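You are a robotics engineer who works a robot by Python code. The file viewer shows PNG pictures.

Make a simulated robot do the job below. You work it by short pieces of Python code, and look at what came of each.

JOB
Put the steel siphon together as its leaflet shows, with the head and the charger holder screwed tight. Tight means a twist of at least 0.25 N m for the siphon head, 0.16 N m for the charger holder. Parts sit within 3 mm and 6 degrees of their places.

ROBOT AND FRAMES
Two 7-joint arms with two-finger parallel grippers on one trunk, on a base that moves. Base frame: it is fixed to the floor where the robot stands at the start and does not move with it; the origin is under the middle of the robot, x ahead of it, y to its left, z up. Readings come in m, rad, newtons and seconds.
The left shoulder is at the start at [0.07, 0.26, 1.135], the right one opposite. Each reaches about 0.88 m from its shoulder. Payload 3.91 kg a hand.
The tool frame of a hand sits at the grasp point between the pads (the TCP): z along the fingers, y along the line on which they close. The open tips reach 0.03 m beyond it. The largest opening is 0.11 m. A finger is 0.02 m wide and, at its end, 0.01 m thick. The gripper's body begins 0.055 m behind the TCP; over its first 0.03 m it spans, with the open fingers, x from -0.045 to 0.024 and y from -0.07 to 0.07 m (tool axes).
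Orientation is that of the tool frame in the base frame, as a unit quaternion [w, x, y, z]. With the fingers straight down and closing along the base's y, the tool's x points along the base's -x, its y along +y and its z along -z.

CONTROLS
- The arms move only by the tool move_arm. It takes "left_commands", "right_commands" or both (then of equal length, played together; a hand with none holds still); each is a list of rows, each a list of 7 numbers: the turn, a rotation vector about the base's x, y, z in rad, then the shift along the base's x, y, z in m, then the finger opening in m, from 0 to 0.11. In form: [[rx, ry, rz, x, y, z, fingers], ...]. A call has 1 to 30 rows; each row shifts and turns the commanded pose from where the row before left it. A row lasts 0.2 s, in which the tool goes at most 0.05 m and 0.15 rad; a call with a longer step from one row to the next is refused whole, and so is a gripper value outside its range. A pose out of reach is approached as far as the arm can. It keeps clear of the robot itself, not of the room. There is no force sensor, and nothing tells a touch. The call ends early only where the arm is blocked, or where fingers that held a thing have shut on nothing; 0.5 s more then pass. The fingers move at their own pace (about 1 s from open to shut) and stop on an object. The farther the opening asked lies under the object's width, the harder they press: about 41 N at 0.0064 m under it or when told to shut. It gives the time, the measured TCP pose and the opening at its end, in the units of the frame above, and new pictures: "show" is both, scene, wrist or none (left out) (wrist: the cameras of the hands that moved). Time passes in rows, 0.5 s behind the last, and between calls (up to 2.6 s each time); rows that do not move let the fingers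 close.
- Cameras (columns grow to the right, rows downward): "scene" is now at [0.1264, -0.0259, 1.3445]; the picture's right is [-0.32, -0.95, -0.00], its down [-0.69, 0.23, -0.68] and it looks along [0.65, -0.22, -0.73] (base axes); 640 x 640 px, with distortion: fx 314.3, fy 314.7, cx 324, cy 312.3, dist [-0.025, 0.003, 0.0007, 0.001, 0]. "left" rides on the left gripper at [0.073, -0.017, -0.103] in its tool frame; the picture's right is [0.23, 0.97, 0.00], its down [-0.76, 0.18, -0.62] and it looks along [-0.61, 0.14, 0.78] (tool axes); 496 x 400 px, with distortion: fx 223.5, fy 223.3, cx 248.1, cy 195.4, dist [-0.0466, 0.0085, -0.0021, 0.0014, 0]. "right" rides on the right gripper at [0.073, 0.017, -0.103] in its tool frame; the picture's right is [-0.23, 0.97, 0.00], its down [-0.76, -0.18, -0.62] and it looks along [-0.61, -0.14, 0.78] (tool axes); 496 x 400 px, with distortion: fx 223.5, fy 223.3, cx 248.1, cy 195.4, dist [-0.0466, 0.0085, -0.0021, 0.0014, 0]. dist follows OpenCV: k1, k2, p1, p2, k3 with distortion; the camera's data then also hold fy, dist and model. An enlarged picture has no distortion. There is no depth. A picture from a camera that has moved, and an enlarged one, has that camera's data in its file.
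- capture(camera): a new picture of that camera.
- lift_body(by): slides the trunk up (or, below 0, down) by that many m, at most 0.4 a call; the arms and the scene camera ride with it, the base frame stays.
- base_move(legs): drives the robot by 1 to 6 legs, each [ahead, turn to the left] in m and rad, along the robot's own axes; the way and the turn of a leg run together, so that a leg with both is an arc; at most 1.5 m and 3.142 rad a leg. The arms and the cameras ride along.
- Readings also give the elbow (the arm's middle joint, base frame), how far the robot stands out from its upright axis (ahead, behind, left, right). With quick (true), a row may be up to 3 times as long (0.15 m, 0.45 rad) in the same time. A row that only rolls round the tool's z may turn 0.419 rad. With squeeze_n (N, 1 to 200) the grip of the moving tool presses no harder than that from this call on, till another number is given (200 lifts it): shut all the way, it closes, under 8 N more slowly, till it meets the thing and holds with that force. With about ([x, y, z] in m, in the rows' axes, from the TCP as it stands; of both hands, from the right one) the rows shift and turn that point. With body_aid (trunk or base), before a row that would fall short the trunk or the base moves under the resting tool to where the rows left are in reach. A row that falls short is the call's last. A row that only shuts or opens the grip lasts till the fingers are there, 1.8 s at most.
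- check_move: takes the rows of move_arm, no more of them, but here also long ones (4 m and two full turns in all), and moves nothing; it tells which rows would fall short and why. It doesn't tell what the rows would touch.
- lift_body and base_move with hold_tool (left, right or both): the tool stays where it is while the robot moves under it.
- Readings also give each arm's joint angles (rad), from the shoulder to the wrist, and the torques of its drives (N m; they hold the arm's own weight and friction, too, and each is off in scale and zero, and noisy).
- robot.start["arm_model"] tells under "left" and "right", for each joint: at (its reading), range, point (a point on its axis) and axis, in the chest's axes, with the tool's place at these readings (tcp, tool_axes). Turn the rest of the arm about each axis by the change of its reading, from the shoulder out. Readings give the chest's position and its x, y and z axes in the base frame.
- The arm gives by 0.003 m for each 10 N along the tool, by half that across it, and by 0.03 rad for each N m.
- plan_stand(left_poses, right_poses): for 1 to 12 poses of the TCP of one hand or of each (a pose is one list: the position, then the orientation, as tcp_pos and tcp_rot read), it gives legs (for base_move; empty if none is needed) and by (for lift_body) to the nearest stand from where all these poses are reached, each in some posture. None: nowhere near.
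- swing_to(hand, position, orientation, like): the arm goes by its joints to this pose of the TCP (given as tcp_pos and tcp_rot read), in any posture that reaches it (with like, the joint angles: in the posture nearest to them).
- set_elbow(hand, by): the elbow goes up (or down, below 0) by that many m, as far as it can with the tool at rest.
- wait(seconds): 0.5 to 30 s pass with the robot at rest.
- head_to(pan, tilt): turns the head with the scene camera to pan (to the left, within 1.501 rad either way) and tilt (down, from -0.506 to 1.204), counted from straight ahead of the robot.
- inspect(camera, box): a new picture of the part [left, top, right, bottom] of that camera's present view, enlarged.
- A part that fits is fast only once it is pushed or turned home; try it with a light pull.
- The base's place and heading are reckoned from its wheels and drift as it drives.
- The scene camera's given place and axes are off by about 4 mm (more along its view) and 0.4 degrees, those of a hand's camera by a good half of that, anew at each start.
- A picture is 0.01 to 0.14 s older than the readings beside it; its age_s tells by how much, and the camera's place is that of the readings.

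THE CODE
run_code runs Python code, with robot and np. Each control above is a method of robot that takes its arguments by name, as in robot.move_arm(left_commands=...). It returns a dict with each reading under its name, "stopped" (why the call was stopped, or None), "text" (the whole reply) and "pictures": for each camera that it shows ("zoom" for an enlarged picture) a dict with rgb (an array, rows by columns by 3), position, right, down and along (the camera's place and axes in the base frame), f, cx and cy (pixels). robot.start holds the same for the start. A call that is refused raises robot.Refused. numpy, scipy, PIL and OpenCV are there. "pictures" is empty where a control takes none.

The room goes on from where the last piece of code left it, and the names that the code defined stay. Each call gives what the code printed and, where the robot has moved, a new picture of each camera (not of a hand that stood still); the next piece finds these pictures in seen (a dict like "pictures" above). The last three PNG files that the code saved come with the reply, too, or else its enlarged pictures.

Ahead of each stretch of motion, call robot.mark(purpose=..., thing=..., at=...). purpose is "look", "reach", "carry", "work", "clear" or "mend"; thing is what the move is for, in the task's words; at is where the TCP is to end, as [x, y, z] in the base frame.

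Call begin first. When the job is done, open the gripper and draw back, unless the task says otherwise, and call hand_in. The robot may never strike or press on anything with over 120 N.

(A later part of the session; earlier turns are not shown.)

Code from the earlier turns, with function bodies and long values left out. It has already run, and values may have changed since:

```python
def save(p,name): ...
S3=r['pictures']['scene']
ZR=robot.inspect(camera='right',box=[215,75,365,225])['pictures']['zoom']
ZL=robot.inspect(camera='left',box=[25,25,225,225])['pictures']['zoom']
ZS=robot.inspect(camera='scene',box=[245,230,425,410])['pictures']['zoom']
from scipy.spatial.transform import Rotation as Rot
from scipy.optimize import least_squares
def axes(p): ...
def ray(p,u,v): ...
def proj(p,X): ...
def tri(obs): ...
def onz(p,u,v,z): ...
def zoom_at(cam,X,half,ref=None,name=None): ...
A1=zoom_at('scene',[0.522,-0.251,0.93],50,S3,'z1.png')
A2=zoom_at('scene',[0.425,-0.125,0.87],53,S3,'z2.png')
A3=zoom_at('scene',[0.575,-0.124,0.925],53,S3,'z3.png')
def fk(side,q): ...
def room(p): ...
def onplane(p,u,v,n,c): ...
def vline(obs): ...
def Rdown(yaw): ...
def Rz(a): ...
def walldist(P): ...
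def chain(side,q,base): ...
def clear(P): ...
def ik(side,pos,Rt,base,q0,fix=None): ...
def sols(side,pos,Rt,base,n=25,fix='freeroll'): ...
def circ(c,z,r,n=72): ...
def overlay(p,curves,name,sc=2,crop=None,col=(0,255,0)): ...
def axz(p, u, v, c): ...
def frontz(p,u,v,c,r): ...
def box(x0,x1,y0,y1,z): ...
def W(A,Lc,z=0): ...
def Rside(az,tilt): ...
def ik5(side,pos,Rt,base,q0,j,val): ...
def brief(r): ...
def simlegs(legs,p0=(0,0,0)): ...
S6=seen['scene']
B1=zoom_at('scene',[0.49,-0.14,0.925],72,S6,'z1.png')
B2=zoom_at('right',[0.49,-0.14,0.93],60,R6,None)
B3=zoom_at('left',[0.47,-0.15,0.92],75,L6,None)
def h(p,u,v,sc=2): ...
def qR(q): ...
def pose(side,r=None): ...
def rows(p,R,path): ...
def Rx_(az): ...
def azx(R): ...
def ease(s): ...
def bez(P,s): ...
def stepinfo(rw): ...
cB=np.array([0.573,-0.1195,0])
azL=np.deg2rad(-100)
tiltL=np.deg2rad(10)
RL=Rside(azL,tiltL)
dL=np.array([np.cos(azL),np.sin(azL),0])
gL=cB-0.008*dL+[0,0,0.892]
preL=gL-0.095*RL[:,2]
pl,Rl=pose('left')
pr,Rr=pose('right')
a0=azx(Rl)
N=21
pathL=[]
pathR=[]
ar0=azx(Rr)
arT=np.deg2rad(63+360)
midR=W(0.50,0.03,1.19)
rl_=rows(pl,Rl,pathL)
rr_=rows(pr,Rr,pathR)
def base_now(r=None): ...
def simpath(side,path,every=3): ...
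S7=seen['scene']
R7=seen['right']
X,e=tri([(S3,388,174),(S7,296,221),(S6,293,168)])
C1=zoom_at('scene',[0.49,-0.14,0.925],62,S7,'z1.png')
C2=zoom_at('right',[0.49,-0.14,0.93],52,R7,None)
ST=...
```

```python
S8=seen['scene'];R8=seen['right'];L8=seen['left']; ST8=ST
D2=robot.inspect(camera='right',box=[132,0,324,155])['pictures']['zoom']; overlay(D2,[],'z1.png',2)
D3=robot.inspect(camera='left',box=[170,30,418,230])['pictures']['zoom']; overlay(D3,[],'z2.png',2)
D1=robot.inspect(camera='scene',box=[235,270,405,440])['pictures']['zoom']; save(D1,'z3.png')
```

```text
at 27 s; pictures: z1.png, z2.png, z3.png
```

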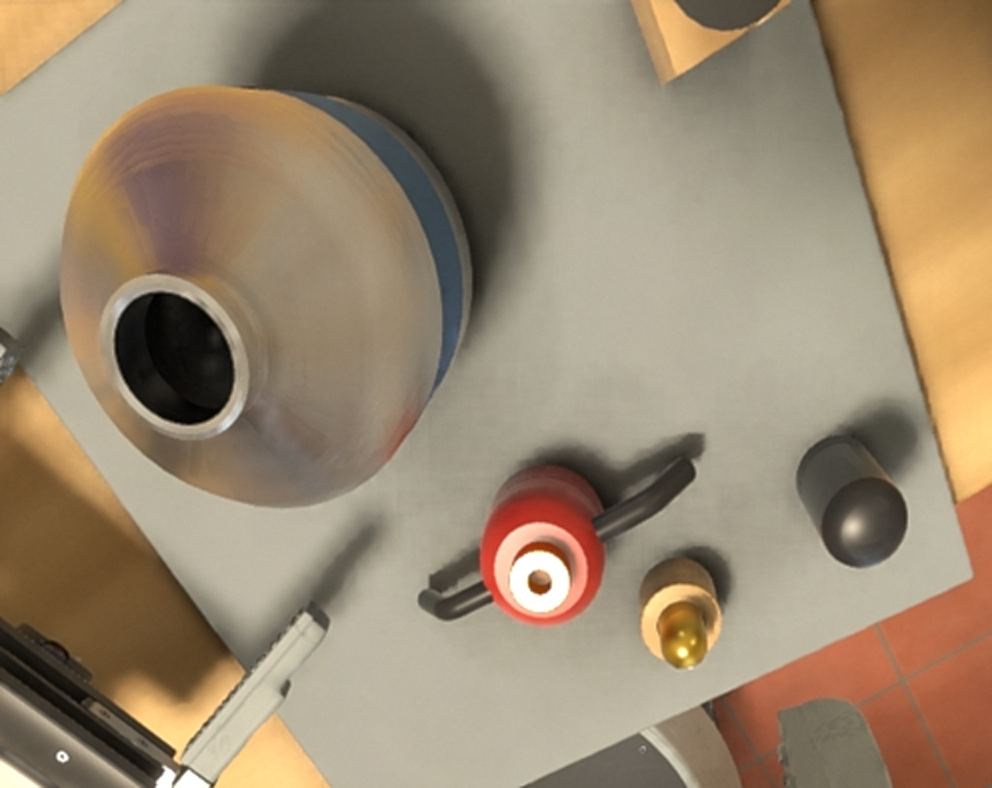

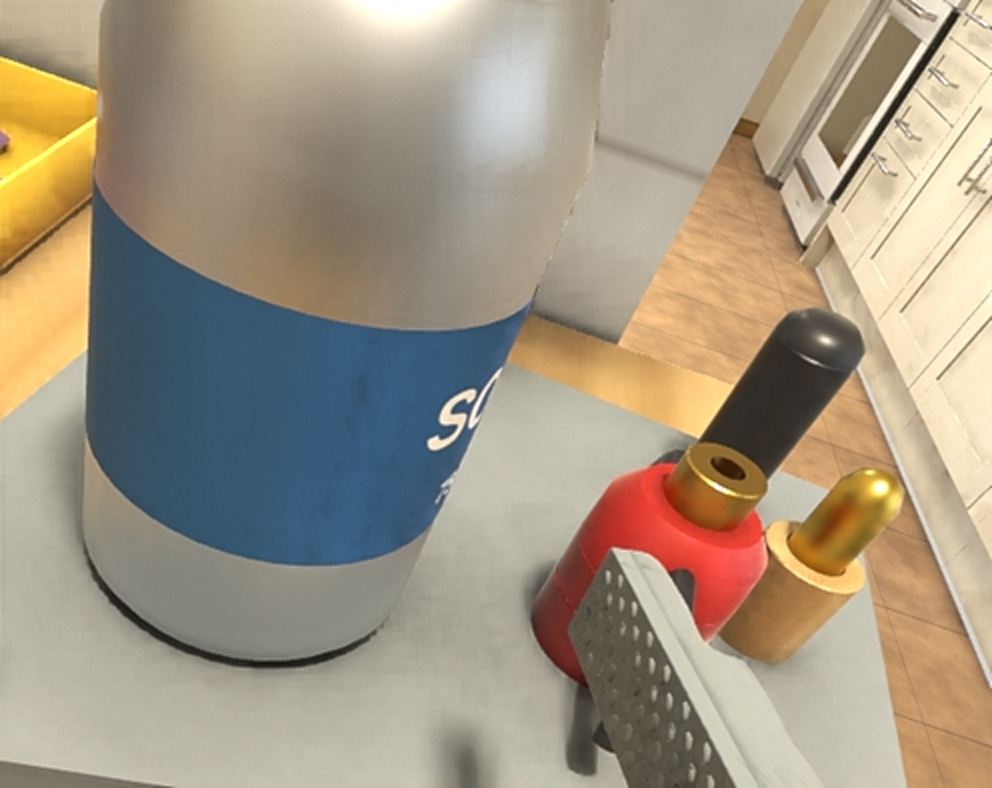

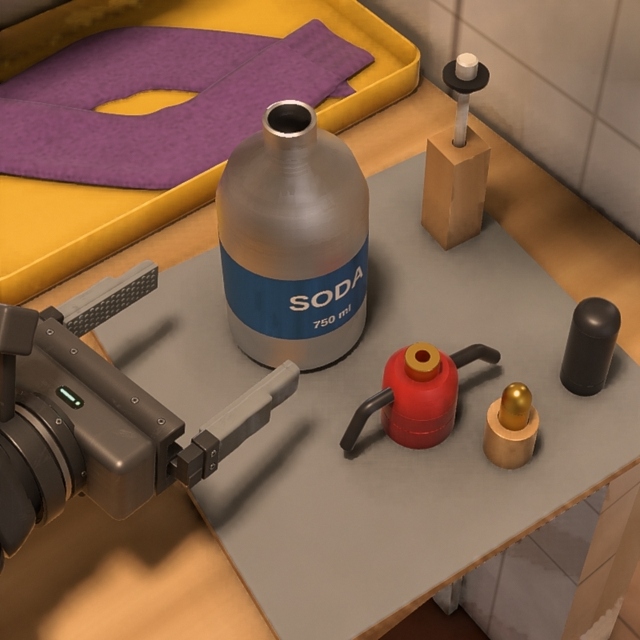

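```python
VIEWS={}  # name -> (cam, stand, posegroup, picture)
OBS=[]
def addv(name,cam,stand,grp,p,sc,**pts):
    VIEWS[name]=(cam,stand,grp,p)
    global OBS
    OBS=[o for o in OBS if o[0]!=name]
    for k,(u,v) in pts.items(): OBS.append((name,k,(u+.5)/sc-.5,(v+.5)/sc-.5))
addv('ZS','scene',0,'s0',ZS,1,mouth=(229,81),tube=(503,140),head=(237,411),matBR=(526,273),matBL=(89,220))
addv('A1','scene',0,'s0',A1,1,tube=(349,130),bt=(258,352),bb=(231,542))
addv('A2','scene',0,'s0',A2,1,head=(185,162),holder=(545,321),charger=(274,337))
addv('A3','scene',0,'s0',A3,1,mouth=(310,65))
addv('ZR','right',0,'r0',ZR,1,mouth=(334,358),tube=(157,315),head=(327,155),charger=(308,81),holder=(211,80),matBR=(104,270))
addv('ZL','left',0,'l0',ZL,1,tube=(95,251),head=(343,184),charger=(339,106),holder=(236,56),matBL=(386,344))
addv('B1','scene',1,'s1',B1,1,head=(317.5,438.5),tube=(377,50),bt=(358,205),bb=(346,333),holder=(555,398),charger=(447,493),mouth=(135,102))
addv('B2','right',1,'r1',B2,2,head=(533,216),bt=(401,550),bb=(406,418),holder=(211,243),charger=(383,122),matFR=(58,59))
addv('B3','left',1,'l1',B3,2,head=(494,298),tube=(126,737),bt=(307,584),bb=(445,478),holder=(104,171),charger=(340,128))
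addv('C1','scene',1,'s2',C1,1,head=(315,443),tube=(377,36),bt=(360,181),bb=(349,297),holder=(555.5,393),charger=(445.5,499),mouth=(133,117))
addv('C2','right',1,'r2',C2,2,head=(523.5,226),tube=(371,722),bt=(395,567),bb=(401,458),holder=(216,258),charger=(381,134),mouth=(722,623),matFR=(67,79))
addv('D2','right',1,'r3',D2,2,head=(540,581),bt=(668,84),holder=(864,522),charger=(684,646),mouth=(174,357),matFR=(973,578))
addv('D3','left',1,'l3',D3,2,head=(727,467),holder=(818,348),charger=(873,497))
def corr(p,dc,dg=np.zeros(6),ds=None):
    R=axes(p); q=dict(p)
    pos=np.array(p['position'])+R.T@dc[:3]+dg[:3]
    Rw=Rot.from_rotvec(dg[3:]).as_matrix()@R.T@Rot.from_rotvec(dc[3:]).as_matrix()
    if ds is not None: pos=Rz(ds[2])@pos+[ds[0],ds[1],0]; Rw=Rz(ds[2])@Rw
    q['position']=pos;q['right'],q['down'],q['along']=Rw.T; return q
CAL={c:np.zeros(6) for c in ('scene','left','right')}; GRP={}; PTS={}
EXTRA=[]
def bundle(verbose=True):
    global CAL,GRP,PTS,DS
    names=sorted({o[1] for o in OBS}); names=[n for n in names if len({VIEWS[o[0]][2] for o in OBS if o[1]==n})>1]
    grps=sorted({v[2] for v in VIEWS.values()}); cams=['scene','left','right']
    X0=np.array([tri([(VIEWS[o[0]][3],o[2],o[3]) for o in OBS if o[1]==n])[0] for n in names])
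    def unpack(x):
        return dict(zip(cams,x[:18].reshape(3,6))),x[18:21],dict(zip(grps,x[21:21+6*len(grps)].reshape(-1,6))),dict(zip(names,x[21+6*len(grps):].reshape(-1,3)))
    def f(x,show=False):
        C,ds,G,P=unpack(x);res=[]
        for vn,(cam,st,g,p) in VIEWS.items():
            ob=[o for o in OBS if o[0]==vn and o[1] in P]
            if not ob: continue
            q=corr(p,C[cam],G[g],ds if st==0 else None); XX=np.array([P[o[1]] for o in ob])
            e=proj(q,XX)-np.array([o[2:] for o in ob])
            if show: print(vn,{o[1]:ee.round(1).tolist() for o,ee in zip(ob,e)})
            sg=np.array([[1.8 if o[1] in('holder','charger') else 0.8] for o in ob]); res+=list((e/sg).ravel())
        for c in cams: k=1 if c=='scene' else .6; res+=list(C[c]/(k*np.array([.003,.003,.005,.005,.005,.005])))
        for g in grps: res+=list(G[g]/np.array([.0005]*3+[.0015]*3))
        for ex in EXTRA: res+=list(ex(C,G,P))
        return np.r_[res,ds/0.05]
    s=least_squares(f,np.r_[np.zeros(21+6*len(grps)),X0.ravel()],x_scale=1e-3)
    CAL,DS,GRP,PTS=unpack(s.x); sd=np.sqrt(np.diag(np.linalg.inv(s.jac.T@s.jac))); Cs,_,_,Ps=unpack(sd)
    if verbose: f(s.x,True)
    print('cost',round(s.cost,1),len(s.fun)-len(s.x))
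    for c in cams: print(c,(CAL[c]*1000).round(1),(Cs[c]*1000).round(1))
    for n in names: print(n,PTS[n].round(4),(Ps[n]*1000).round(1))
def C(p,cam,g=None): return corr(p,CAL[cam],GRP[g] if g in GRP else np.zeros(6))
bundle()
q=C(D3,'left','l3'); m=PTS['mouth']
print([axz(*h(q,u,v),m) for u,v in ((93,190),(86,430),(531,305),(436,520))])
print([axz(*h(D3,u,v),m) for u,v in ((93,190),(86,430),(531,305),(436,520))])
```

```text
ZS {'mouth': [0.0, 0.3], 'tube': [-0.0, 0.0], 'head': [-0.1, 0.4], 'matBR': [0.0, 0.0], 'matBL': [0.2, -0.1]}
A1 {'tube': [-0.0, 0.2], 'bt': [-0.6, 0.1], 'bb': [0.4, -0.8]}
A2 {'head': [0.1, -0.1], 'holder': [-0.3, 0.5], 'charger': [-1.8, 0.7]}
A3 {'mouth': [0.5, -0.2]}
ZR {'mouth': [0.1, -0.2], 'tube': [0.2, -0.1], 'head': [-0.5, 0.3], 'charger': [0.0, -0.2], 'holder': [-0.3, -0.7], 'matBR': [0.0, 0.0]}
ZL {'tube': [-0.1, 0.6], 'head': [0.4, -0.5], 'charger': [-2.8, 1.0], 'holder': [0.2, -0.7], 'matBL': [0.4, -0.1]}
B1 {'head': [-0.2, 0.5], 'tube': [0.2, 0.1], 'bt': [0.1, -0.8], 'bb': [0.1, 0.4], 'holder': [0.2, -1.7], 'charger': [0.6, -0.4], 'mouth': [-0.3, 0.2]}
B2 {'head': [0.0, 1.1], 'bt': [0.3, -0.1], 'bb': [0.1, -0.2], 'holder': [-0.4, 1.3], 'charger': [-0.3, 1.0], 'matFR': [-0.5, -0.9]}
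B3 {'head': [0.0, 0.2], 'tube': [0.3, 0.4], 'bt': [-0.4, -0.9], 'bb': [-0.2, -0.1], 'holder': [1.8, 0.1], 'charger': [-1.2, -0.0]}
C1 {'head': [0.5, 0.1], 'tube': [0.5, -0.3], 'bt': [-0.7, -0.0], 'bb': [-0.3, 0.4], 'holder': [0.8, 0.1], 'charger': [0.4, 0.5], 'mouth': [-0.3, -0.4]}
C2 {'head': [0.2, 0.5], 'tube': [0.3, -0.0], 'bt': [1.1, -0.7], 'bb': [-0.3, -0.7], 'holder': [0.1, -1.1], 'charger': [0.1, 0.1], 'mouth': [-0.5, -0.3], 'matFR': [-0.1, 1.2]}
D2 {'head': [-0.9, 0.1], 'bt': [1.7, -0.7], 'holder': [-0.8, 0.3], 'charger': [-0.5, 0.2], 'mouth': [-0.4, 0.4], 'matFR': [-0.7, 0.1]}
D3 {'head': [0.5, 0.2], 'holder': [-0.3, -0.8], 'charger': [-1.4, 0.2]}
cost 29.0 102
scene [-1.8  4.5 -6.6 -0.2  1.8  2.7] [1.5 1.6 1.7 2.5 2.4 2.3]
left [ 2.2 -0.2 -1.8  3.2  2.2 -0.5] [1.  0.9 1.4 2.4 2.1 2.3]
right [ 1.   0.6 -0.9  3.2 -1.1 -0.2] [0.9 1.1 1.5 1.8 2.  2.1]
bb [ 0.5118 -0.2285  0.8315] [0.7 1.  1.5]
bt [ 0.512  -0.2275  0.9206] [0.6 0.8 1.2]
charger [ 0.4047 -0.1006  0.8868] [0.6 0.7 1.3]
head [ 0.4649 -0.0917  0.8971] [0.5 0.6 1.1]
holder [ 0.3832 -0.1744  0.8937] [0.7 0.8 1.3]
matBL [ 0.7089 -0.0496  0.8288] [8.4 1.4 7.9]
matBR [ 0.5735 -0.317   0.8287] [2.8 2.1 3.7]
matFR [ 0.3078 -0.1795  0.8285] [0.8 0.9 1.8]
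mouth [ 0.5748 -0.1212  1.0198] [0.7 0.7 1.1]
tube [ 0.5191 -0.2497  0.9952] [0.7 0.9 1.2]
[(np.float64(0.9251), -0.0475), (np.float64(0.8668), -0.0474), (np.float64(0.9267), 0.0489), (np.float64(0.8661), 0.0486)]
[(np.float64(0.9231), -0.0497), (np.float64(0.865), -0.0497), (np.float64(0.9239), 0.0464), (np.float64(0.8632), 0.0461)]
at 27 s; pictures: none, as the robot has not moved
```

```python
cB=np.array([0.5745,-0.1212,0]); cT=PTS['tube'].copy()
gL=cB-0.008*dL+[0,0,0.888]
pl,Rl=pose('left'); pr,Rr=pose('right'); ar0=azx(Rr)%(2*np.pi)
preT=cT+[0,0,0.058]
N=14; pathL=[];pathR=[]
for i in range(1,N+1):
    s=i/N
    pathL.append((pl+(gL-pl)*ease(i/10),RL,0.11 if i<13 else 0.08))
    pathR.append((bez([pr,preT+[0,0,0.06],preT],0.5*s+0.5*ease(s)),Rx_(ar0+(arT-ar0)*min(1,i/13)),0.05-0.014*min(1,2*s)))
rl_=rows(pl,Rl,pathL); rr_=rows(pr,Rr,pathR); print(stepinfo(rl_),stepinfo(rr_))
c=robot.check_move(left_commands=rl_,right_commands=rr_); print(c['text']); simpath('right',pathR)
if 'every row is in reach' in c['text']:
    robot.mark(purpose='reach',thing='siphon bottle',at=gL.tolist())
    ST=robot.move_arm(left_commands=rl_,right_commands=rr_); brief(ST); print(gL,preT)
```

```text
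(14, np.float64(0.005), np.float64(0.015)) (14, np.float64(0.14), np.float64(0.018))
every row is in reach
0 [ 2.32  0.46 -2.3   1.68 -1.16  0.61 -0.56] 0.0 elbow [ 0.269 -0.042  1.496] wrist [0.506 0.023 1.374] wall 0.203
3 [ 2.26  0.42 -2.42  1.55 -1.05  0.63 -1.04] 0.0 elbow [ 0.288 -0.036  1.482] wrist [ 0.531 -0.005  1.344] wall 0.175
6 [ 2.19  0.36 -2.56  1.43 -0.9   0.66 -1.49] 0.0 elbow [ 0.312 -0.026  1.463] wrist [ 0.555 -0.032  1.308] wall 0.148
9 [ 2.1   0.36 -2.57  1.33 -0.89  0.65 -1.96] 0.0 elbow [ 0.329 -0.03   1.433] wrist [ 0.569 -0.047  1.273] wall 0.133
12 [ 2.04  0.36 -2.55  1.3  -0.88  0.62 -2.39] 0.0 elbow [ 0.337 -0.033  1.413] wrist [ 0.573 -0.052  1.248] wall 0.128
13 [ 2.03  0.36 -2.55  1.3  -0.88  0.61 -2.39] 0.0 elbow [ 0.338 -0.034  1.41 ] wrist [ 0.574 -0.052  1.243] wall 0.128
stopped None
time_s 30.3
left_tcp_pos [0.5759, -0.1148, 0.8878]
left_tcp_rot [-0.495, -0.49, 0.586, -0.415]
left_width 0.0918
left_joint angles [0.859, -0.002, -1.546, 1.019, 0.152, 0.072, -2.201]
left_joint torques [19.9, -5.01, 6.2, 3.58, 1.8, 0.65, 0.16]
left_elbow [0.6372, 0.3559, 1.0293]
right_tcp_pos [0.5188, -0.2501, 1.053]
right_tcp_rot [0.001, 0.853, 0.522, -0.002]
right_width 0.0349
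right_joint angles [1.939, 0.428, -2.304, 1.232, -1.129, 0.496, -2.536]
right_joint torques [28.69, -1.21, 4.44, -3.25, 0.12, -0.04, 0.06]
right_elbow [0.2975, -0.1678, 1.3818]
robot x, y, heading [0.2183, 0.3956, -0.657]
chest position [0.217, 0.3952, 1.2755]
stands out [0.694, 0.284, 0.323, 0.48]
[ 0.57588919 -0.11332154  0.888     ] [ 0.51908927 -0.24966223  1.05319948]
at 30 s; pictures: scene, right, left
```

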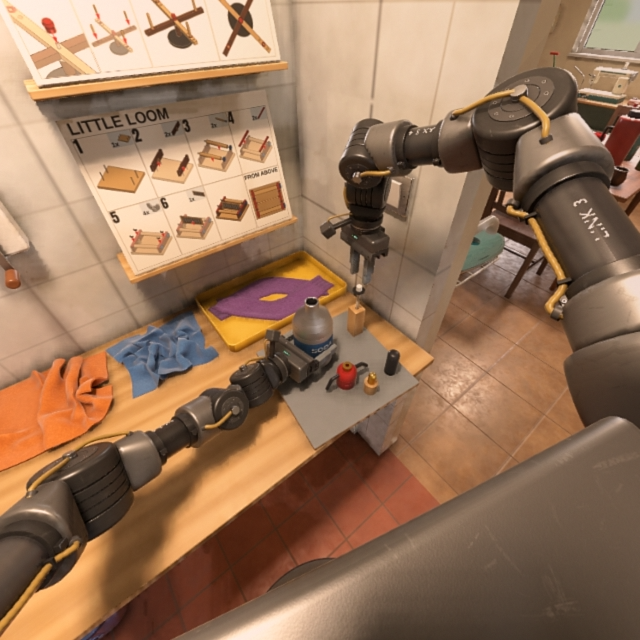

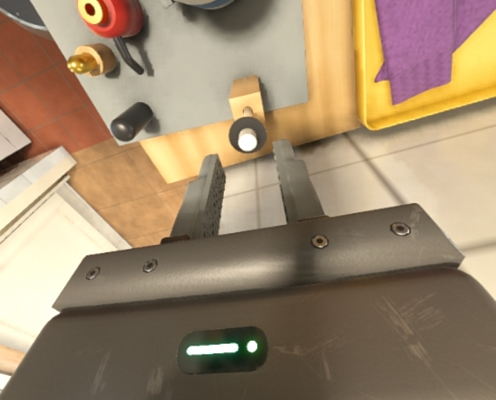

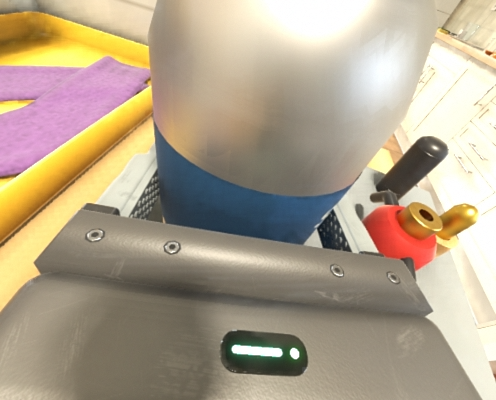

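```python
S9=seen['scene'];R9=seen['right'];L9=seen['left']; ST9=ST
def fingers(side,r=None):
    r=r or ST; p,R=pose(side,r); w=r[side+'_width']/2
    out=[]
    for s in (1,-1): out.append(np.array([[-.01,s*w,0.0],[-.01,s*w,.03],[.01,s*w,.03],[.01,s*w,0.0]])@R.T+p)
    return out
E2=robot.inspect(camera='right',box=[60,0,308,200])['pictures']['zoom']; overlay(E2,[],'z1.png',2)
E4=robot.inspect(camera='right',box=[185,95,315,200])['pictures']['zoom']; overlay(C(E4,'right'),fingers('right')+[circ(cT,cT[2],0.0068)],'z2.png',2)
E1=robot.inspect(camera='scene',box=[295,245,395,345])['pictures']['zoom']; overlay(C(E1,'scene'),fingers('right')+[circ(cT,cT[2],0.0068),circ(PTS['mouth'],PTS['mouth'][2],0.016)],'z3.png',2);
```

```text
at 30 s; pictures: z1.png, z2.png, z3.png
```

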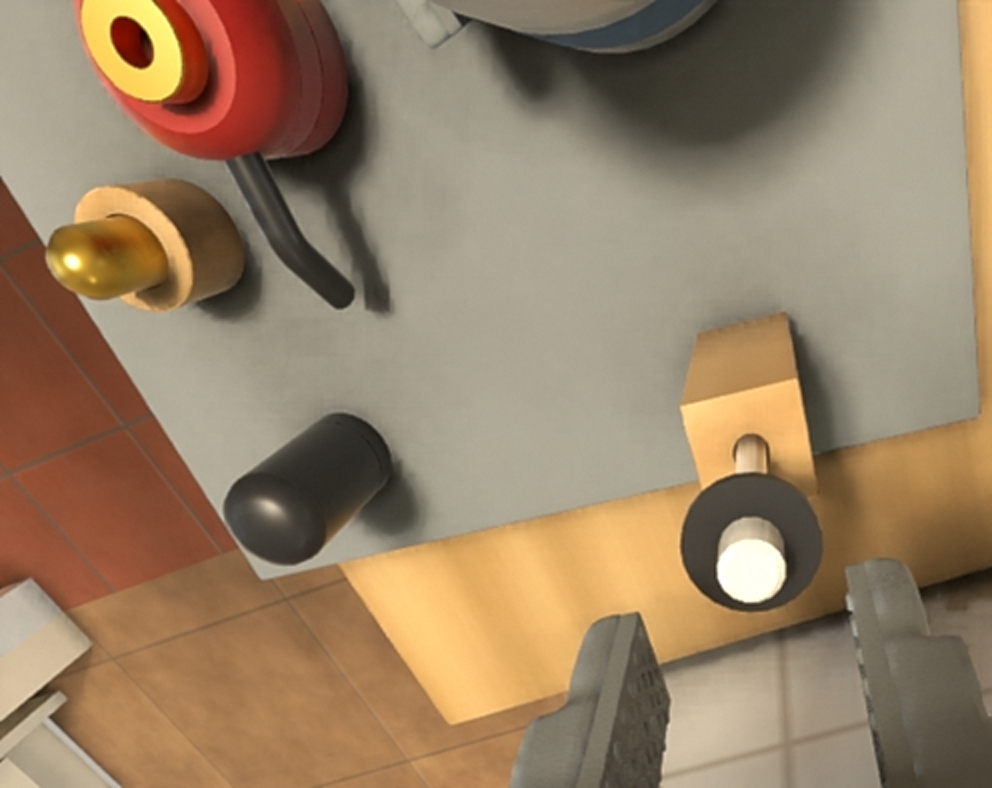

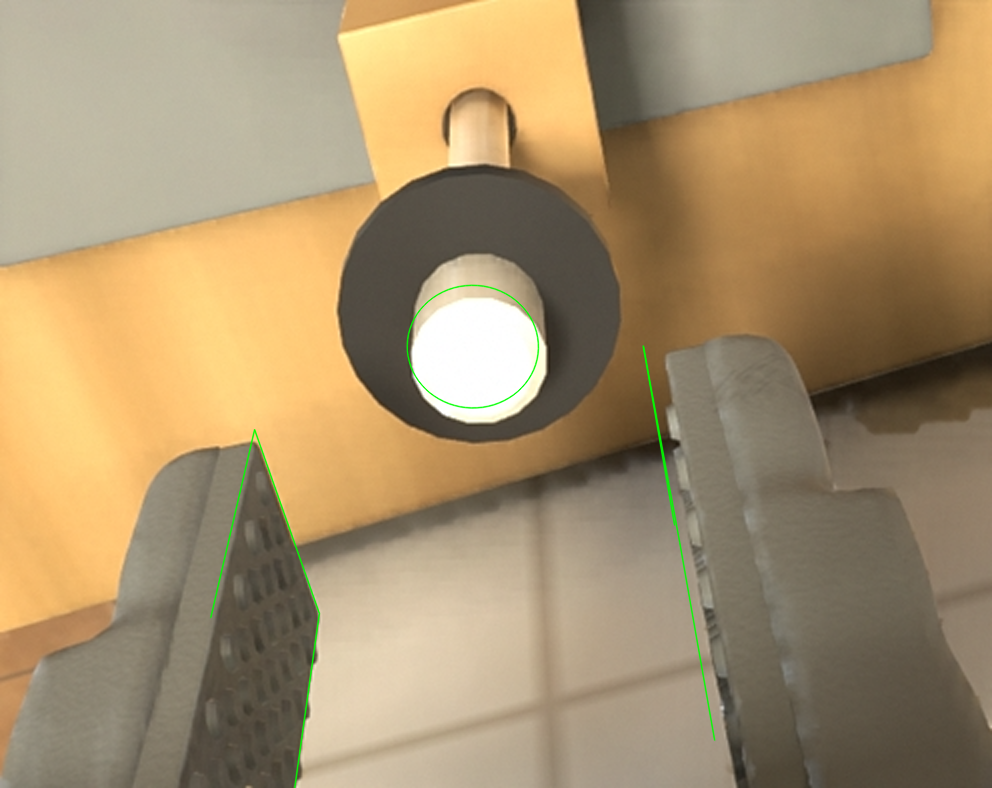

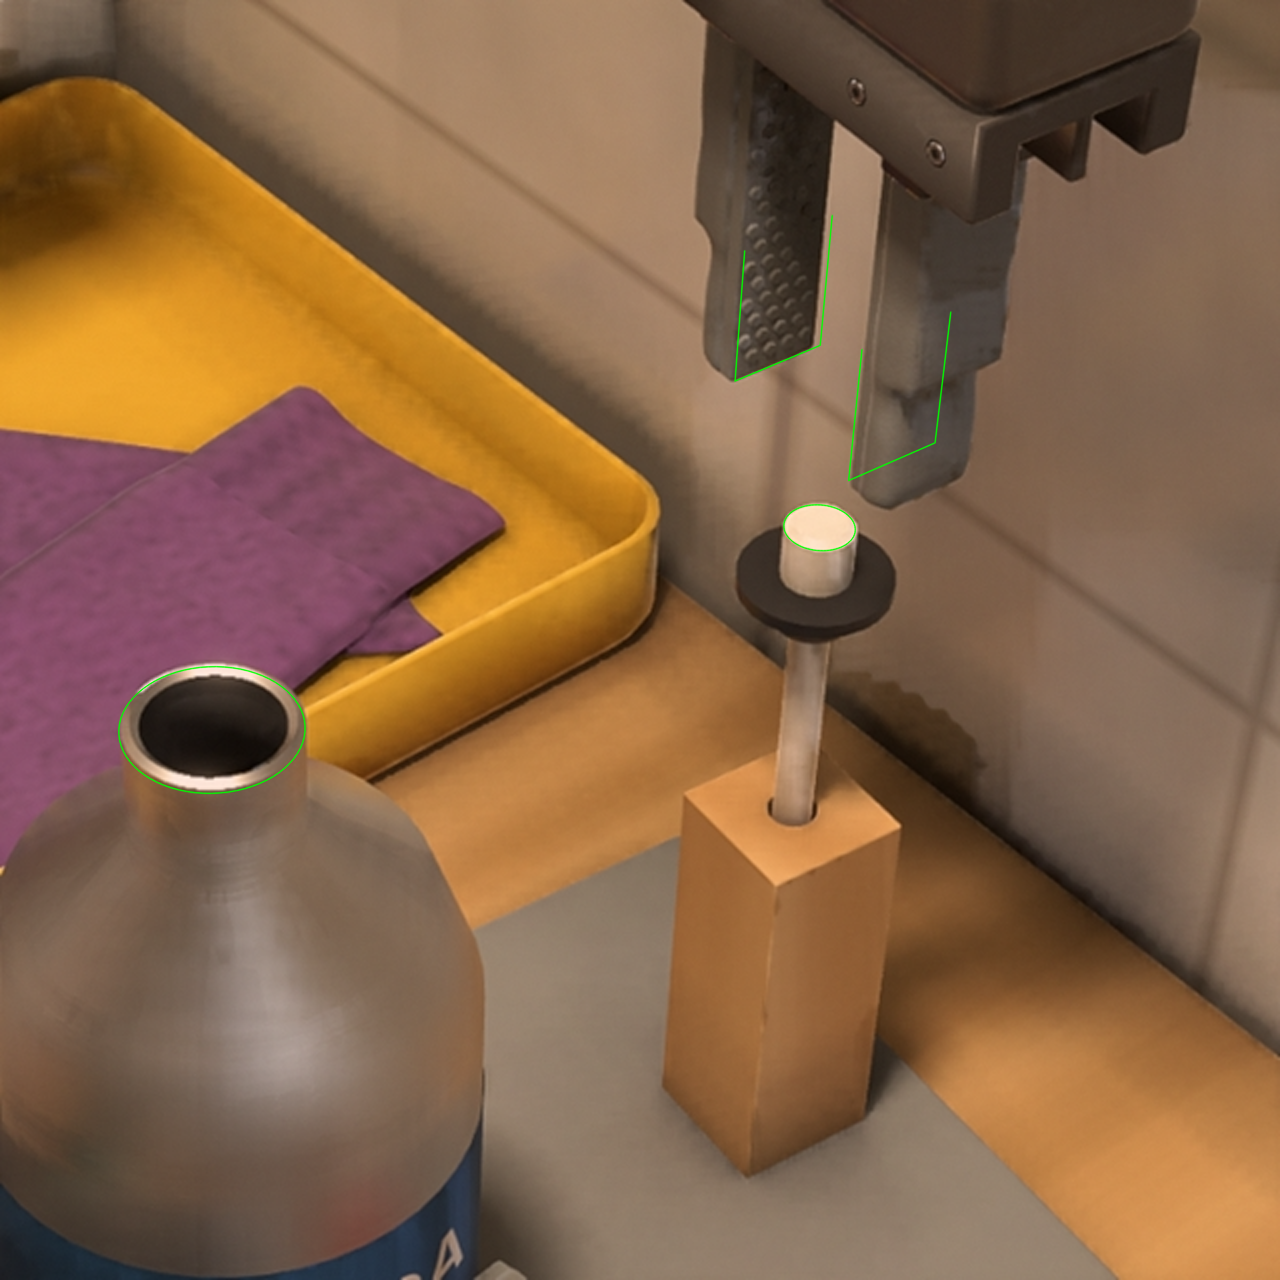

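```python
addv('E2','right',1,'r4',E2,2,head=(131,40),tube=(752,570),bt=(681,406),bb=(698,335),matFR=(261,580),matBR=(980,415),holder=(275,515),charger=(84,260))
addv('E4','right',1,'r4',E4,2,tube=(480,360),bt=(339,37))
addv('E1','scene',1,'s4',E1,2,tube=(820,527),bt=(777,887),bb=(750,1177))
def tipres(Cc,G,P):
    p,R=pose('right',ST9); w=ST9['right_width']/2+0.001; a=0.009
    T=lambda X: np.array(X)@R.T+p
    e1=proj(corr(E4,Cc['right']),T([[a,-w,.03],[-a,-w,.03],[a,w,.03]]))-(np.array([[255,442],[318,611],[666,354]])/2-.25)
    e2=proj(corr(E1,Cc['scene'],G['s4']),T([[a,w,.03],[-a,w,.03],[a,-w,.03]])+G['r4'][:3])-(np.array([[735,381],[815,346],[854,484]])/2-.25)
    tipres.e=(e1.round(1).tolist(),e2.round(1).tolist())
    return np.r_[e1.ravel()/2.5,e2.ravel()/2]
EXTRA=[tipres]; bundle(False); print(tipres.e)
q=C(E1,'scene','s4'); cT=PTS['tube'].copy()
print('stub base',frontz(*h(q,818,597),cT,0.007),'disc',axz(*h(q,737,575),cT),axz(*h(q,896,577),cT),'disc top front',frontz(*h(q,815,625),cT,0.015),'low',frontz(*h(q,815,636),cT,0.015))
q=C(E4,'right','r4'); print('stub base',frontz(*h(q,480,254),cT,0.0069),axz(*h(q,412,360),cT),axz(*h(q,547,360),cT),axz(*h(q,338,304),cT),axz(*h(q,620,304),cT), 'hole',onz(*h(q,480,123),PTS['bt'][2]))
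q=C(B1,'scene','s1'); print('plug',axz(q,360,93,cT),axz(q,388,95,cT),frontz(q,373,100,cT,0.008),frontz(q,373,89,cT,0.015),frontz(q,375,80,cT,0.007))
```

```text
cost 46.6 140
scene [-2.   4.  -6.7 -0.5  2.2  3.7] [1.3 1.5 1.3 2.3 2.  2. ]
left [ 2.4 -0.5 -2.3  2.7  2.3 -0.9] [1.  0.8 1.1 2.2 2.1 2. ]
right [-0.2  0.1 -0.9  2.3  0.7  0.8] [0.3 0.3 0.8 1.3 1.3 1.8]
bb [ 0.5119 -0.2288  0.8314] [0.5 0.6 1. ]
bt [ 0.512  -0.2283  0.9204] [0.4 0.5 0.7]
charger [ 0.4047 -0.1003  0.8875] [0.5 0.6 0.9]
head [ 0.4649 -0.0914  0.8979] [0.4 0.5 0.7]
holder [ 0.3832 -0.174   0.8943] [0.5 0.6 0.9]
matBL [ 0.7108 -0.0506  0.8278] [8.4 1.2 7.9]
matBR [ 0.5737 -0.3175  0.828 ] [0.8 1.  1.6]
matFR [ 0.3079 -0.1794  0.8292] [0.6 0.6 1.2]
mouth [ 0.5749 -0.1215  1.0201] [0.5 0.5 0.7]
tube [ 0.519  -0.2498  0.9954] [0.4 0.5 0.7]
([[0.7, 1.7], [-1.7, -0.5], [0.1, 1.8]], [[-0.0, -0.3], [-1.7, 1.1], [0.6, 0.8]])
stub base 0.9839 disc (np.float64(0.9819), -0.0151) (np.float64(0.9851), 0.0152) disc top front 0.9837 low 0.981
stub base 0.9843 (np.float64(0.9967), 0.0071) (np.float64(0.9967), -0.0069) (np.float64(0.9884), 0.0154) (np.float64(0.9883), -0.0151) hole [ 0.51903761 -0.24975524  0.92038837]
plug (np.float64(0.9711), -0.0063) (np.float64(0.9712), 0.0075) 0.9727 0.9833 0.9833
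at 30 s; pictures: none, as the robot has not moved
```

```python
def go(pathL=None,pathR=None,check=True,**kw):
    global ST
    a={}
    if pathL is not None: a['left_commands']=rows(*pose('left'),pathL)
    if pathR is not None: a['right_commands']=rows(*pose('right'),pathR)
    if check:
        c=robot.check_move(**a)
        if 'every row is in reach' not in c['text']: print(c['text']); raise RuntimeError('not in reach')
    ST=robot.move_arm(**a,**kw)
    if ST['stopped']: print('STOPPED',ST['stopped'])
    return ST
def show(side):
    p,R=pose(side); print(side,ST['time_s'],p,'az',round(np.rad2deg(azx(R)),1),'z',R[:,2].round(4),'w',ST[side+'_width'],'q',ST[side+'_joint angles'],'tau',ST[side+'_joint torques'],'elbow',room(ST[side+'_elbow']))
def lin(p0,p1,n,R,w,e=True): return [(np.array(p0)+(np.array(p1)-np.array(p0))*(ease(i/n) if e else i/n),R,w) for i in range(1,n+1)]
RT=Rx_(np.deg2rad(63)); gT=np.array([cT[0],cT[1],1.0155])
pl,Rl=pose('left'); pr,Rr=pose('right'); pL0=pl.copy(); RL0=Rl.copy()
robot.mark(purpose='reach',thing='riser tube',at=gT.tolist())
go(lin(pl,pl+[0,0,0.003],5,Rl,0.08),lin(pr,gT,5,RT,0.026)); show('left'); show('right')
F1=robot.inspect(camera='scene',box=[295,245,395,345])['pictures']['zoom']; overlay(C(F1,'scene'),fingers('right')+[circ(PTS['mouth'],PTS['mouth'][2],0.016)],'z1.png',1)
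F4=robot.inspect(camera='right',box=[185,110,315,215])['pictures']['zoom']; overlay(C(F4,'right'),fingers('right')+[circ(pose('right')[0],cT[2],0.007),circ(pose('right')[0],0.9838,0.0152)],'z2.png',2);
```

```text
left 32.5 [ 0.5767 -0.1149  0.8888] az -100.1 z [-0.1743 -0.9697 -0.171 ] w 0.0918 q [0.864, 0.003, -1.545, 1.033, 0.145, 0.058, -2.197] tau [23.73, -7.23, 8.54, 5.89, 3.37, 1.34, 0.19] elbow [0.476 0.56  1.03 ]
right 32.5 [ 0.5199 -0.2514  1.016 ] az 62.9 z [ 0.0051  0.0031 -1.    ] w 0.0262 q [1.873, 0.436, -2.299, 1.229, -1.077, 0.45, -2.522] tau [29.53, -0.97, 4.24, -3.11, 0.03, -0.01, 0.01] elbow [ 0.34  -0.058  1.36 ]
at 32 s; pictures: scene, right, z1.png, z2.png
```

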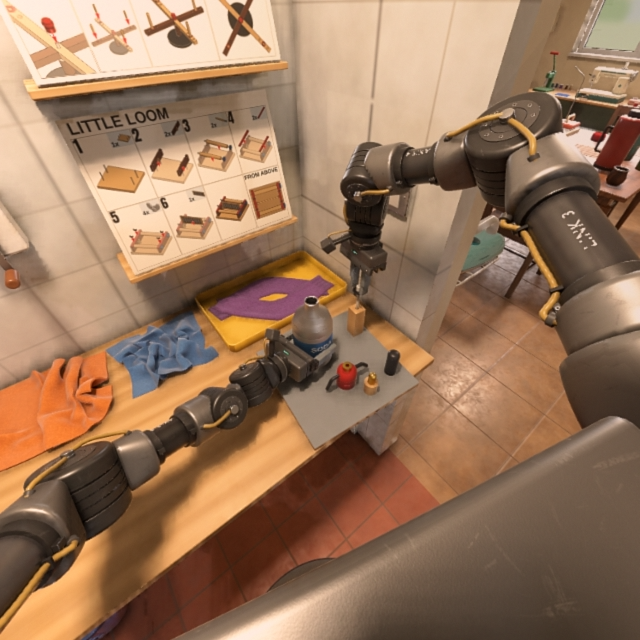

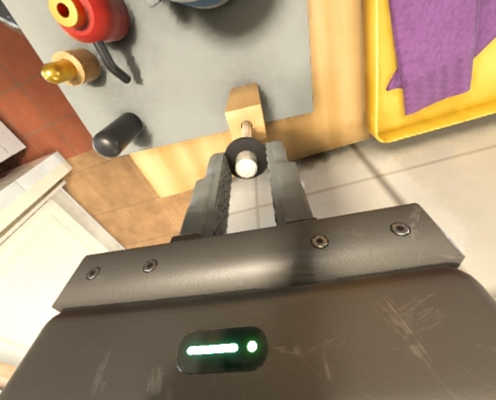

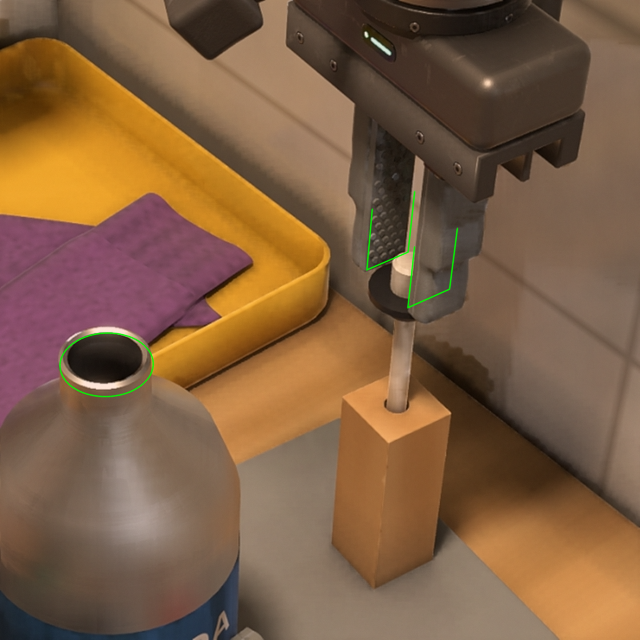

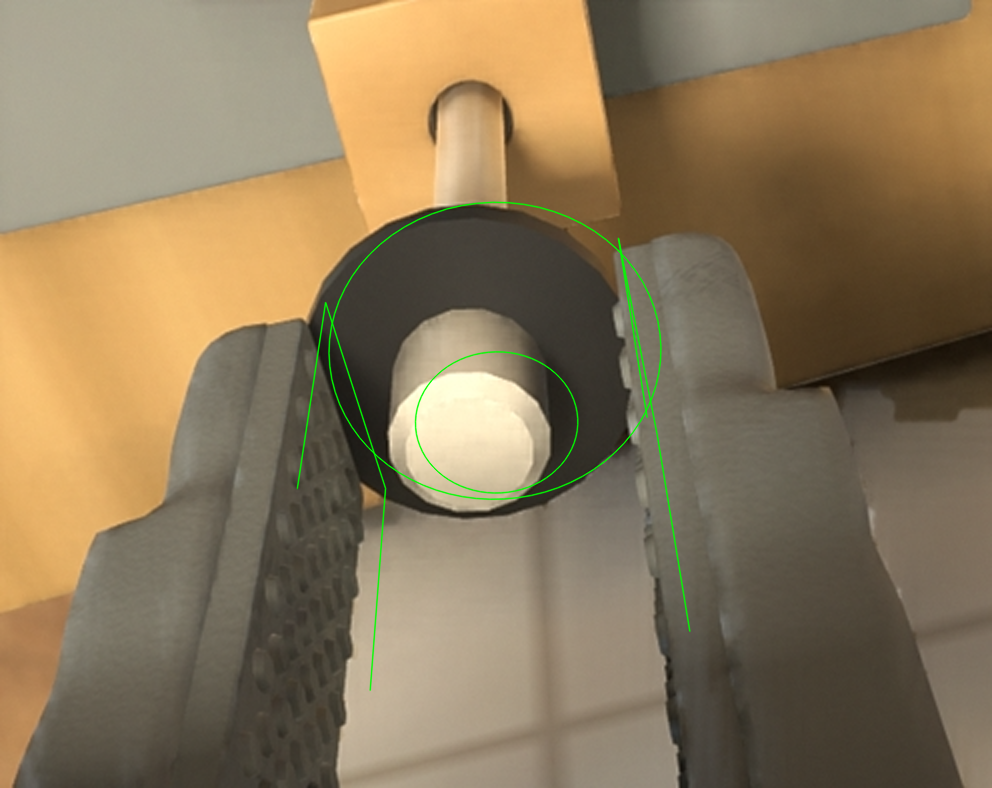

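```python
for p in (S7,S8,S9,seen['scene'],F1): print(p['position'],p['along'],p['right'])
camoff=np.array([0.073,0.017,-0.103])
for p,r in ((R8,ST8),(R9,ST9),(seen['right'],ST),(robot.start['pictures']['right'],robot.start)):
    t,R=pose('right',r); print((R.T@(p['position']-t)).round(4),(R.T@p['along']).round(4),(R.T@p['right']).round(4))
for r in (ST8,ST9,ST):
    b=(0.2174,0.396,base_now(ST)[2],1.2747); print((chain('right',np.array(r['right_joint angles']),b)[-1]-r['right_tcp_pos']).round(4), r['chest position'], r['chest axes'])
```

```text
[0.2984 0.2943 1.4871] [ 0.3598 -0.612  -0.7042] [-0.8621 -0.5068  0.    ]
[0.2982 0.2951 1.4872] [ 0.36   -0.6124 -0.7038] [-8.621e-01 -5.068e-01  1.000e-04]
[0.2979 0.2944 1.4881] [ 0.3601 -0.6121 -0.704 ] [-8.621e-01 -5.068e-01 -3.000e-04]
[0.2987 0.2937 1.488 ] [ 0.3597 -0.6117 -0.7046] [-0.862  -0.5068  0.    ]
[0.2987 0.2937 1.488 ] [ 0.3597 -0.6117 -0.7046] [-0.862  -0.5068  0.    ]
[ 0.0728  0.0183 -0.1023] [-0.6054 -0.1399  0.7835] [-0.2271  0.9739 -0.0014]
[ 0.0724  0.0171 -0.1021] [-0.6069 -0.141   0.7822] [-2.267e-01  9.741e-01 -4.000e-04]
[ 0.0719  0.0153 -0.1028] [-0.6056 -0.1391  0.7835] [-0.2282  0.9735 -0.0036]
[ 0.0747  0.0178 -0.1028] [-0.6074 -0.1422  0.7815] [-2.290e-01  9.735e-01 -8.000e-04]
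[ 0.0008 -0.0006  0.0009] [0.2172, 0.3968, 1.2743] [[0.7901, -0.613, 0.0001], [0.613, 0.7901, -0.0002], [0.0, 0.0002, 1.0]]
[ 0.0006 -0.0006 -0.0004] [0.217, 0.3952, 1.2755] [[0.79, -0.6131, 0.0], [0.6131, 0.79, 0.0003], [-0.0002, -0.0003, 1.0]]
[0.0002 0.0012 0.0005] [0.2171, 0.3947, 1.2753] [[0.7901, -0.613, -0.0008], [0.613, 0.7901, 0.0004], [0.0004, -0.0008, 1.0]]
at 32 s; pictures: none, as the robot has not moved
```

```python
BASE=(0.2173,0.3958,np.arctan2(-0.613,0.7901),1.2748)
MOUNT={'right':(np.array([0.073,0.017,-0.103]),np.array([-0.6065,-0.1412,0.7825]),np.array([-0.2268,0.9739,0])),
       'left':(np.array([0.073,-0.017,-0.103]),np.array([-0.6065,0.1412,0.7825]),np.array([0.2268,0.9739,0]))}
def mountR(side):
    o,a,r=MOUNT[side]; a=a/np.linalg.norm(a); r=r-a*(r@a); r/=np.linalg.norm(r); return np.array([r,np.cross(a,r),a])
def Ctool(p,side):
    q=dict(p); q['position']=MOUNT[side][0]; q['right'],q['down'],q['along']=mountR(side); return corr(q,CAL[side])
def fused(side,r=None,pic=None,verbose=False):
    r=r or ST; p1,R1=pose(side,r)
    t,R,_,_=fk(side,np.array(r[side+'_joint angles'])); p2=Rz(BASE[2])@t+[BASE[0],BASE[1],BASE[3]]; R2=Rz(BASE[2])@R
    pic=pic or robot.capture(camera=side)['pictures'][side]
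    R3=axes(pic).T@mountR(side); p3=pic['position']-R3@MOUNT[side][0]
    if verbose: print(p1,p2.round(4),p3.round(4),R1[:,2].round(4),R2[:,2].round(4),R3[:,2].round(4))
    return 0.25*p1+0.35*p2+0.4*p3,Rot.from_matrix([R1,R2,R3]).mean([.25,.3,.45]).as_matrix()
def Cw(p,side,PR_):
    q=Ctool(p,side); t,R=PR_
    q['position']=R@q['position']+t
    for k in ('right','down','along'): q[k]=R@q[k]
    return q
fr=fused('right',verbose=True); fl=fused('left',verbose=True)
print('stub in tool',onz(*h(Ctool(F4,'right'),470,441),fr[0][2]-cT[2]).round(4))
CMD={'right':fr,'left':(fused('left',ST9,L9)[0]+[0,0,0.003],fused('left',ST9,L9)[1])}
def go(pathL=None,pathR=None,check=True,**kw):
    global ST
    a={}
    if pathL is not None: a['left_commands']=rows(*CMD['left'],pathL)
    if pathR is not None: a['right_commands']=rows(*CMD['right'],pathR)
    if check:
        c=robot.check_move(**a)
        if 'every row is in reach' not in c['text']: print(c['text']); raise RuntimeError('not in reach')
    ST=robot.move_arm(**a,**kw)
    if pathL is not None: CMD['left']=(np.array(pathL[-1][0]),pathL[-1][1])
    if pathR is not None: CMD['right']=(np.array(pathR[-1][0]),pathR[-1][1])
    if ST['stopped']: print('STOPPED',ST['stopped']); print(ST['text']); raise RuntimeError('stopped')
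    return ST
def show(side):
    p,R=fused(side); pc,Rc=CMD[side]
    print(side,ST['time_s'],p.round(4),'off mm',((p-pc)*1000).round(1),'rot off mrad',(Rot.from_matrix(R@Rc.T).as_rotvec()*1000).round(1),'az',round(np.rad2deg(azx(R)),1),'w',ST[side+'_width'],'\n   q',ST[side+'_joint angles'],'tau',ST[side+'_joint torques'],'elbow',room(ST[side+'_elbow']),'chest z',ST['chest position'][2])
    return p,R
pl,Rl=CMD['left']; sh=W(0.018,0.02); pL1=pl+sh-[0,0,0.0035]
pathL=[(pl+sh*ease(i/5)+[0,0,z],Rl,0.08) for i,z in zip(range(1,8),(0.002,0.003,0.003,0.002,0.0,-0.002,-0.0035))]
gT=np.array([cT[0],cT[1],1.0153])
pathR=[(gT,RT,0.026)]+[(gT,RT,0.007)]*6
robot.mark(purpose='reach',thing='riser tube',at=gT.tolist())
go(pathL,pathR); show('left'); fr=show('right')
F1=robot.inspect(camera='scene',box=[275,245,395,365])['pictures']['zoom']; overlay(C(F1,'scene'),[circ(PTS['mouth']+sh,PTS['mouth'][2],0.016)],'z1.png',1)
F4=robot.inspect(camera='right',box=[185,110,315,215])['pictures']['zoom']; overlay(Ctool(F4,'right'),[circ([0,0],0.02,0.007),circ([0,0],0.0315,0.0152)],'z2.png',2);
```

```text
[ 0.5199 -0.2514  1.016 ] [ 0.52   -0.2504  1.0166] [ 0.5182 -0.2516  1.0157] [ 0.0051  0.0031 -1.    ] [ 7.9e-03  3.0e-04 -1.0e+00] [ 0.0089  0.0021 -1.    ]
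[ 0.5767 -0.1149  0.8888] [ 0.5768 -0.1159  0.8902] [ 0.5777 -0.1163  0.8882] [-0.1743 -0.9697 -0.171 ] [-0.1738 -0.9699 -0.1709] [-0.1726 -0.9698 -0.1721]
stub in tool [-0.0006 -0.0013  0.0207]
left 34.8 [ 0.6004 -0.1028  0.8872] off mm [ 0.1  0.4 -0. ] rot off mrad [ 3.4 -1.   2.8] az -100.4 w 0.0918 
   q [0.871, 0.051, -1.541, 1.045, 0.141, 0.093, -2.189] tau [21.82, -6.25, 7.39, 5.95, 2.7, 1.17, 0.16] elbow [0.483 0.579 1.031] chest z 1.2753
right 34.8 [ 0.5197 -0.2488  1.015 ] off mm [ 0.7  1.  -0.3] rot off mrad [-0.9  2.1 -1.9] az 62.9 w 0.0123 
   q [1.871, 0.429, -2.3, 1.227, -1.084, 0.45, -2.519] tau [27.98, -1.04, 4.14, -3.18, 0.12, -0.1, 0.05] elbow [ 0.343 -0.054  1.36 ] chest z 1.2753
at 35 s; pictures: scene, right, left, z1.png, z2.png
```

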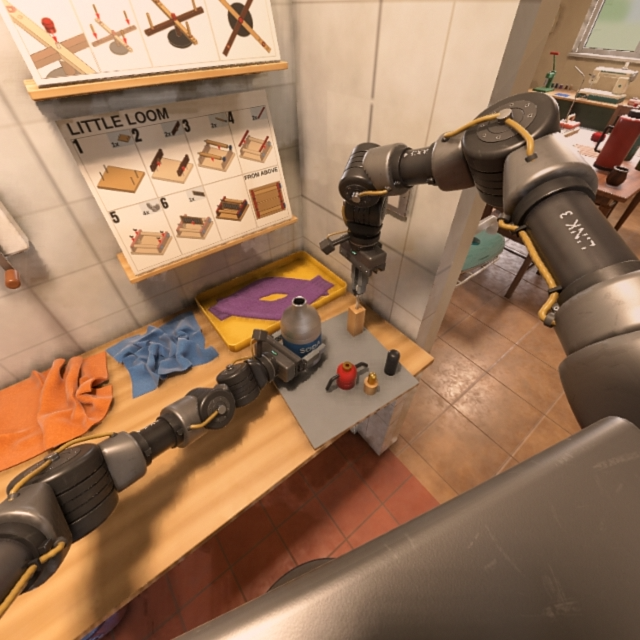

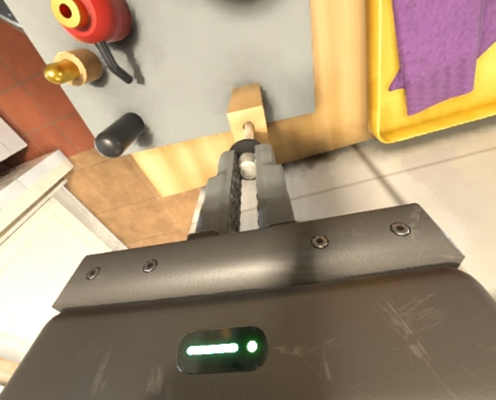

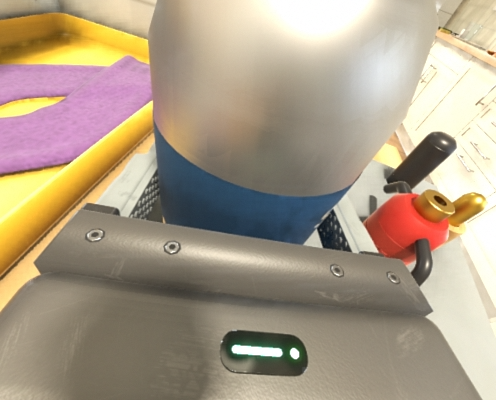

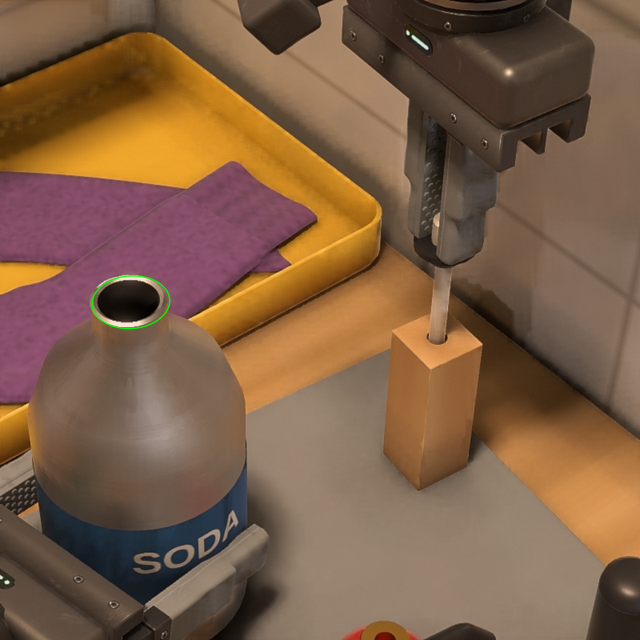

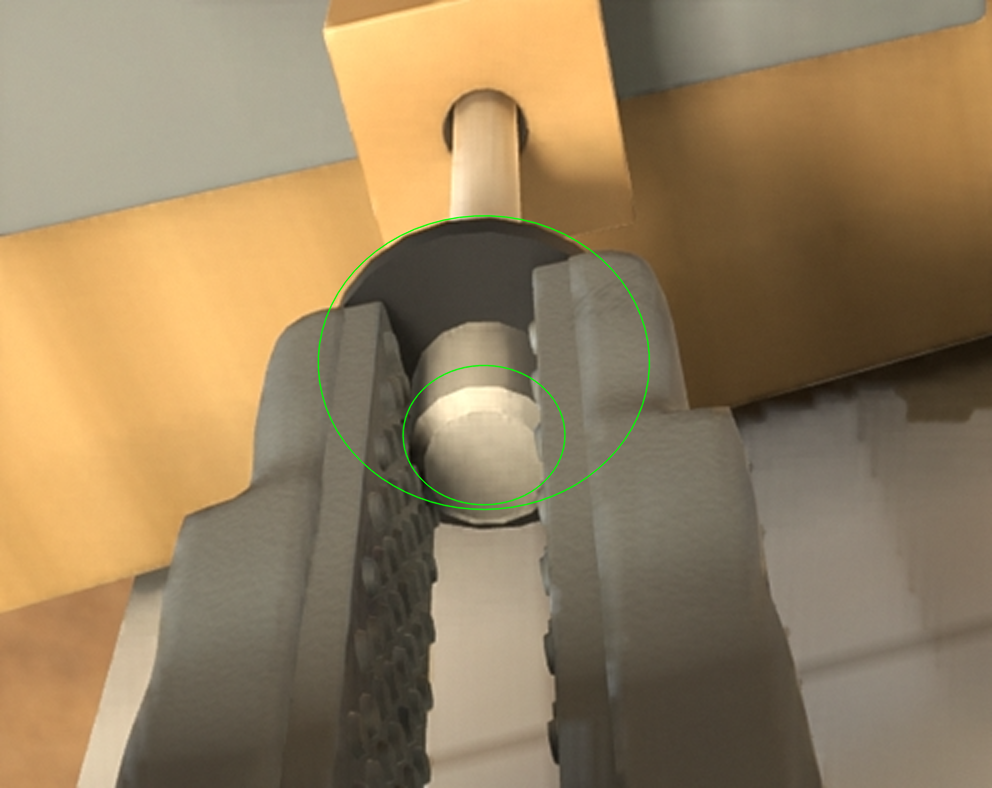

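```python
cB=PTS['mouth']+sh+[0.0006,0.0003,0]
p0=CMD['right'][0]; up=p0+[0,0,0.105]; ab=np.array([cB[0],cB[1],1.222])
pathR=[(p0+[0,0,z],RT,0.007) for z in (0.006,0.02,0.04,0.062,0.084,0.105)]
for i in range(1,11):
    s=i/10; s=1-(1-s)**1.3
    pathR.append((bez([up,[p0[0],p0[1],1.235],[*(0.5*(p0+ab))[:2],1.228],ab],s),RT,0.007))
pl,Rl=CMD['left']; pathL=[(pl-[0,0,0.0015],Rl,0.08)]*len(pathR)
robot.mark(purpose='carry',thing='riser tube',at=[cB[0],cB[1],1.055])
go(pathL,pathR); show('left'); fr=show('right')
G1=robot.inspect(camera='scene',box=[240,200,365,325])['pictures']['zoom']; overlay(C(G1,'scene'),[circ(cB,cB[2],0.016)],'z1.png',2)
G4=robot.inspect(camera='right',box=[185,75,315,180])['pictures']['zoom']; overlay(Cw(G4,'right',fr),[circ(cB,cB[2],0.016)],'z2.png',2);
```

```text
left 38.6 [ 0.5999 -0.1027  0.8873] off mm [-0.4  0.5  1.6] rot off mrad [ 1.8 -0.5  1.5] az -100.4 w 0.0918 
   q [0.871, 0.051, -1.541, 1.047, 0.141, 0.093, -2.189] tau [18.11, -3.59, 4.4, 4.4, 0.85, 0.64, 0.16] elbow [0.483 0.579 1.031] chest z 1.2737
right 38.6 [ 0.5983 -0.1063  1.2207] off mm [-1.1  2.5 -1.3] rot off mrad [1.9 2.8 5.6] az 63.3 w 0.0123 
   q [2.222, 0.113, -2.248, 1.204, -1.281, 0.81, -2.353] tau [26.91, 1.43, 3.53, -4.68, 0.12, 0.01, 0.01] elbow [0.35  0.067 1.49 ] chest z 1.2737
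at 39 s; pictures: scene, right, z1.png, z2.png
```

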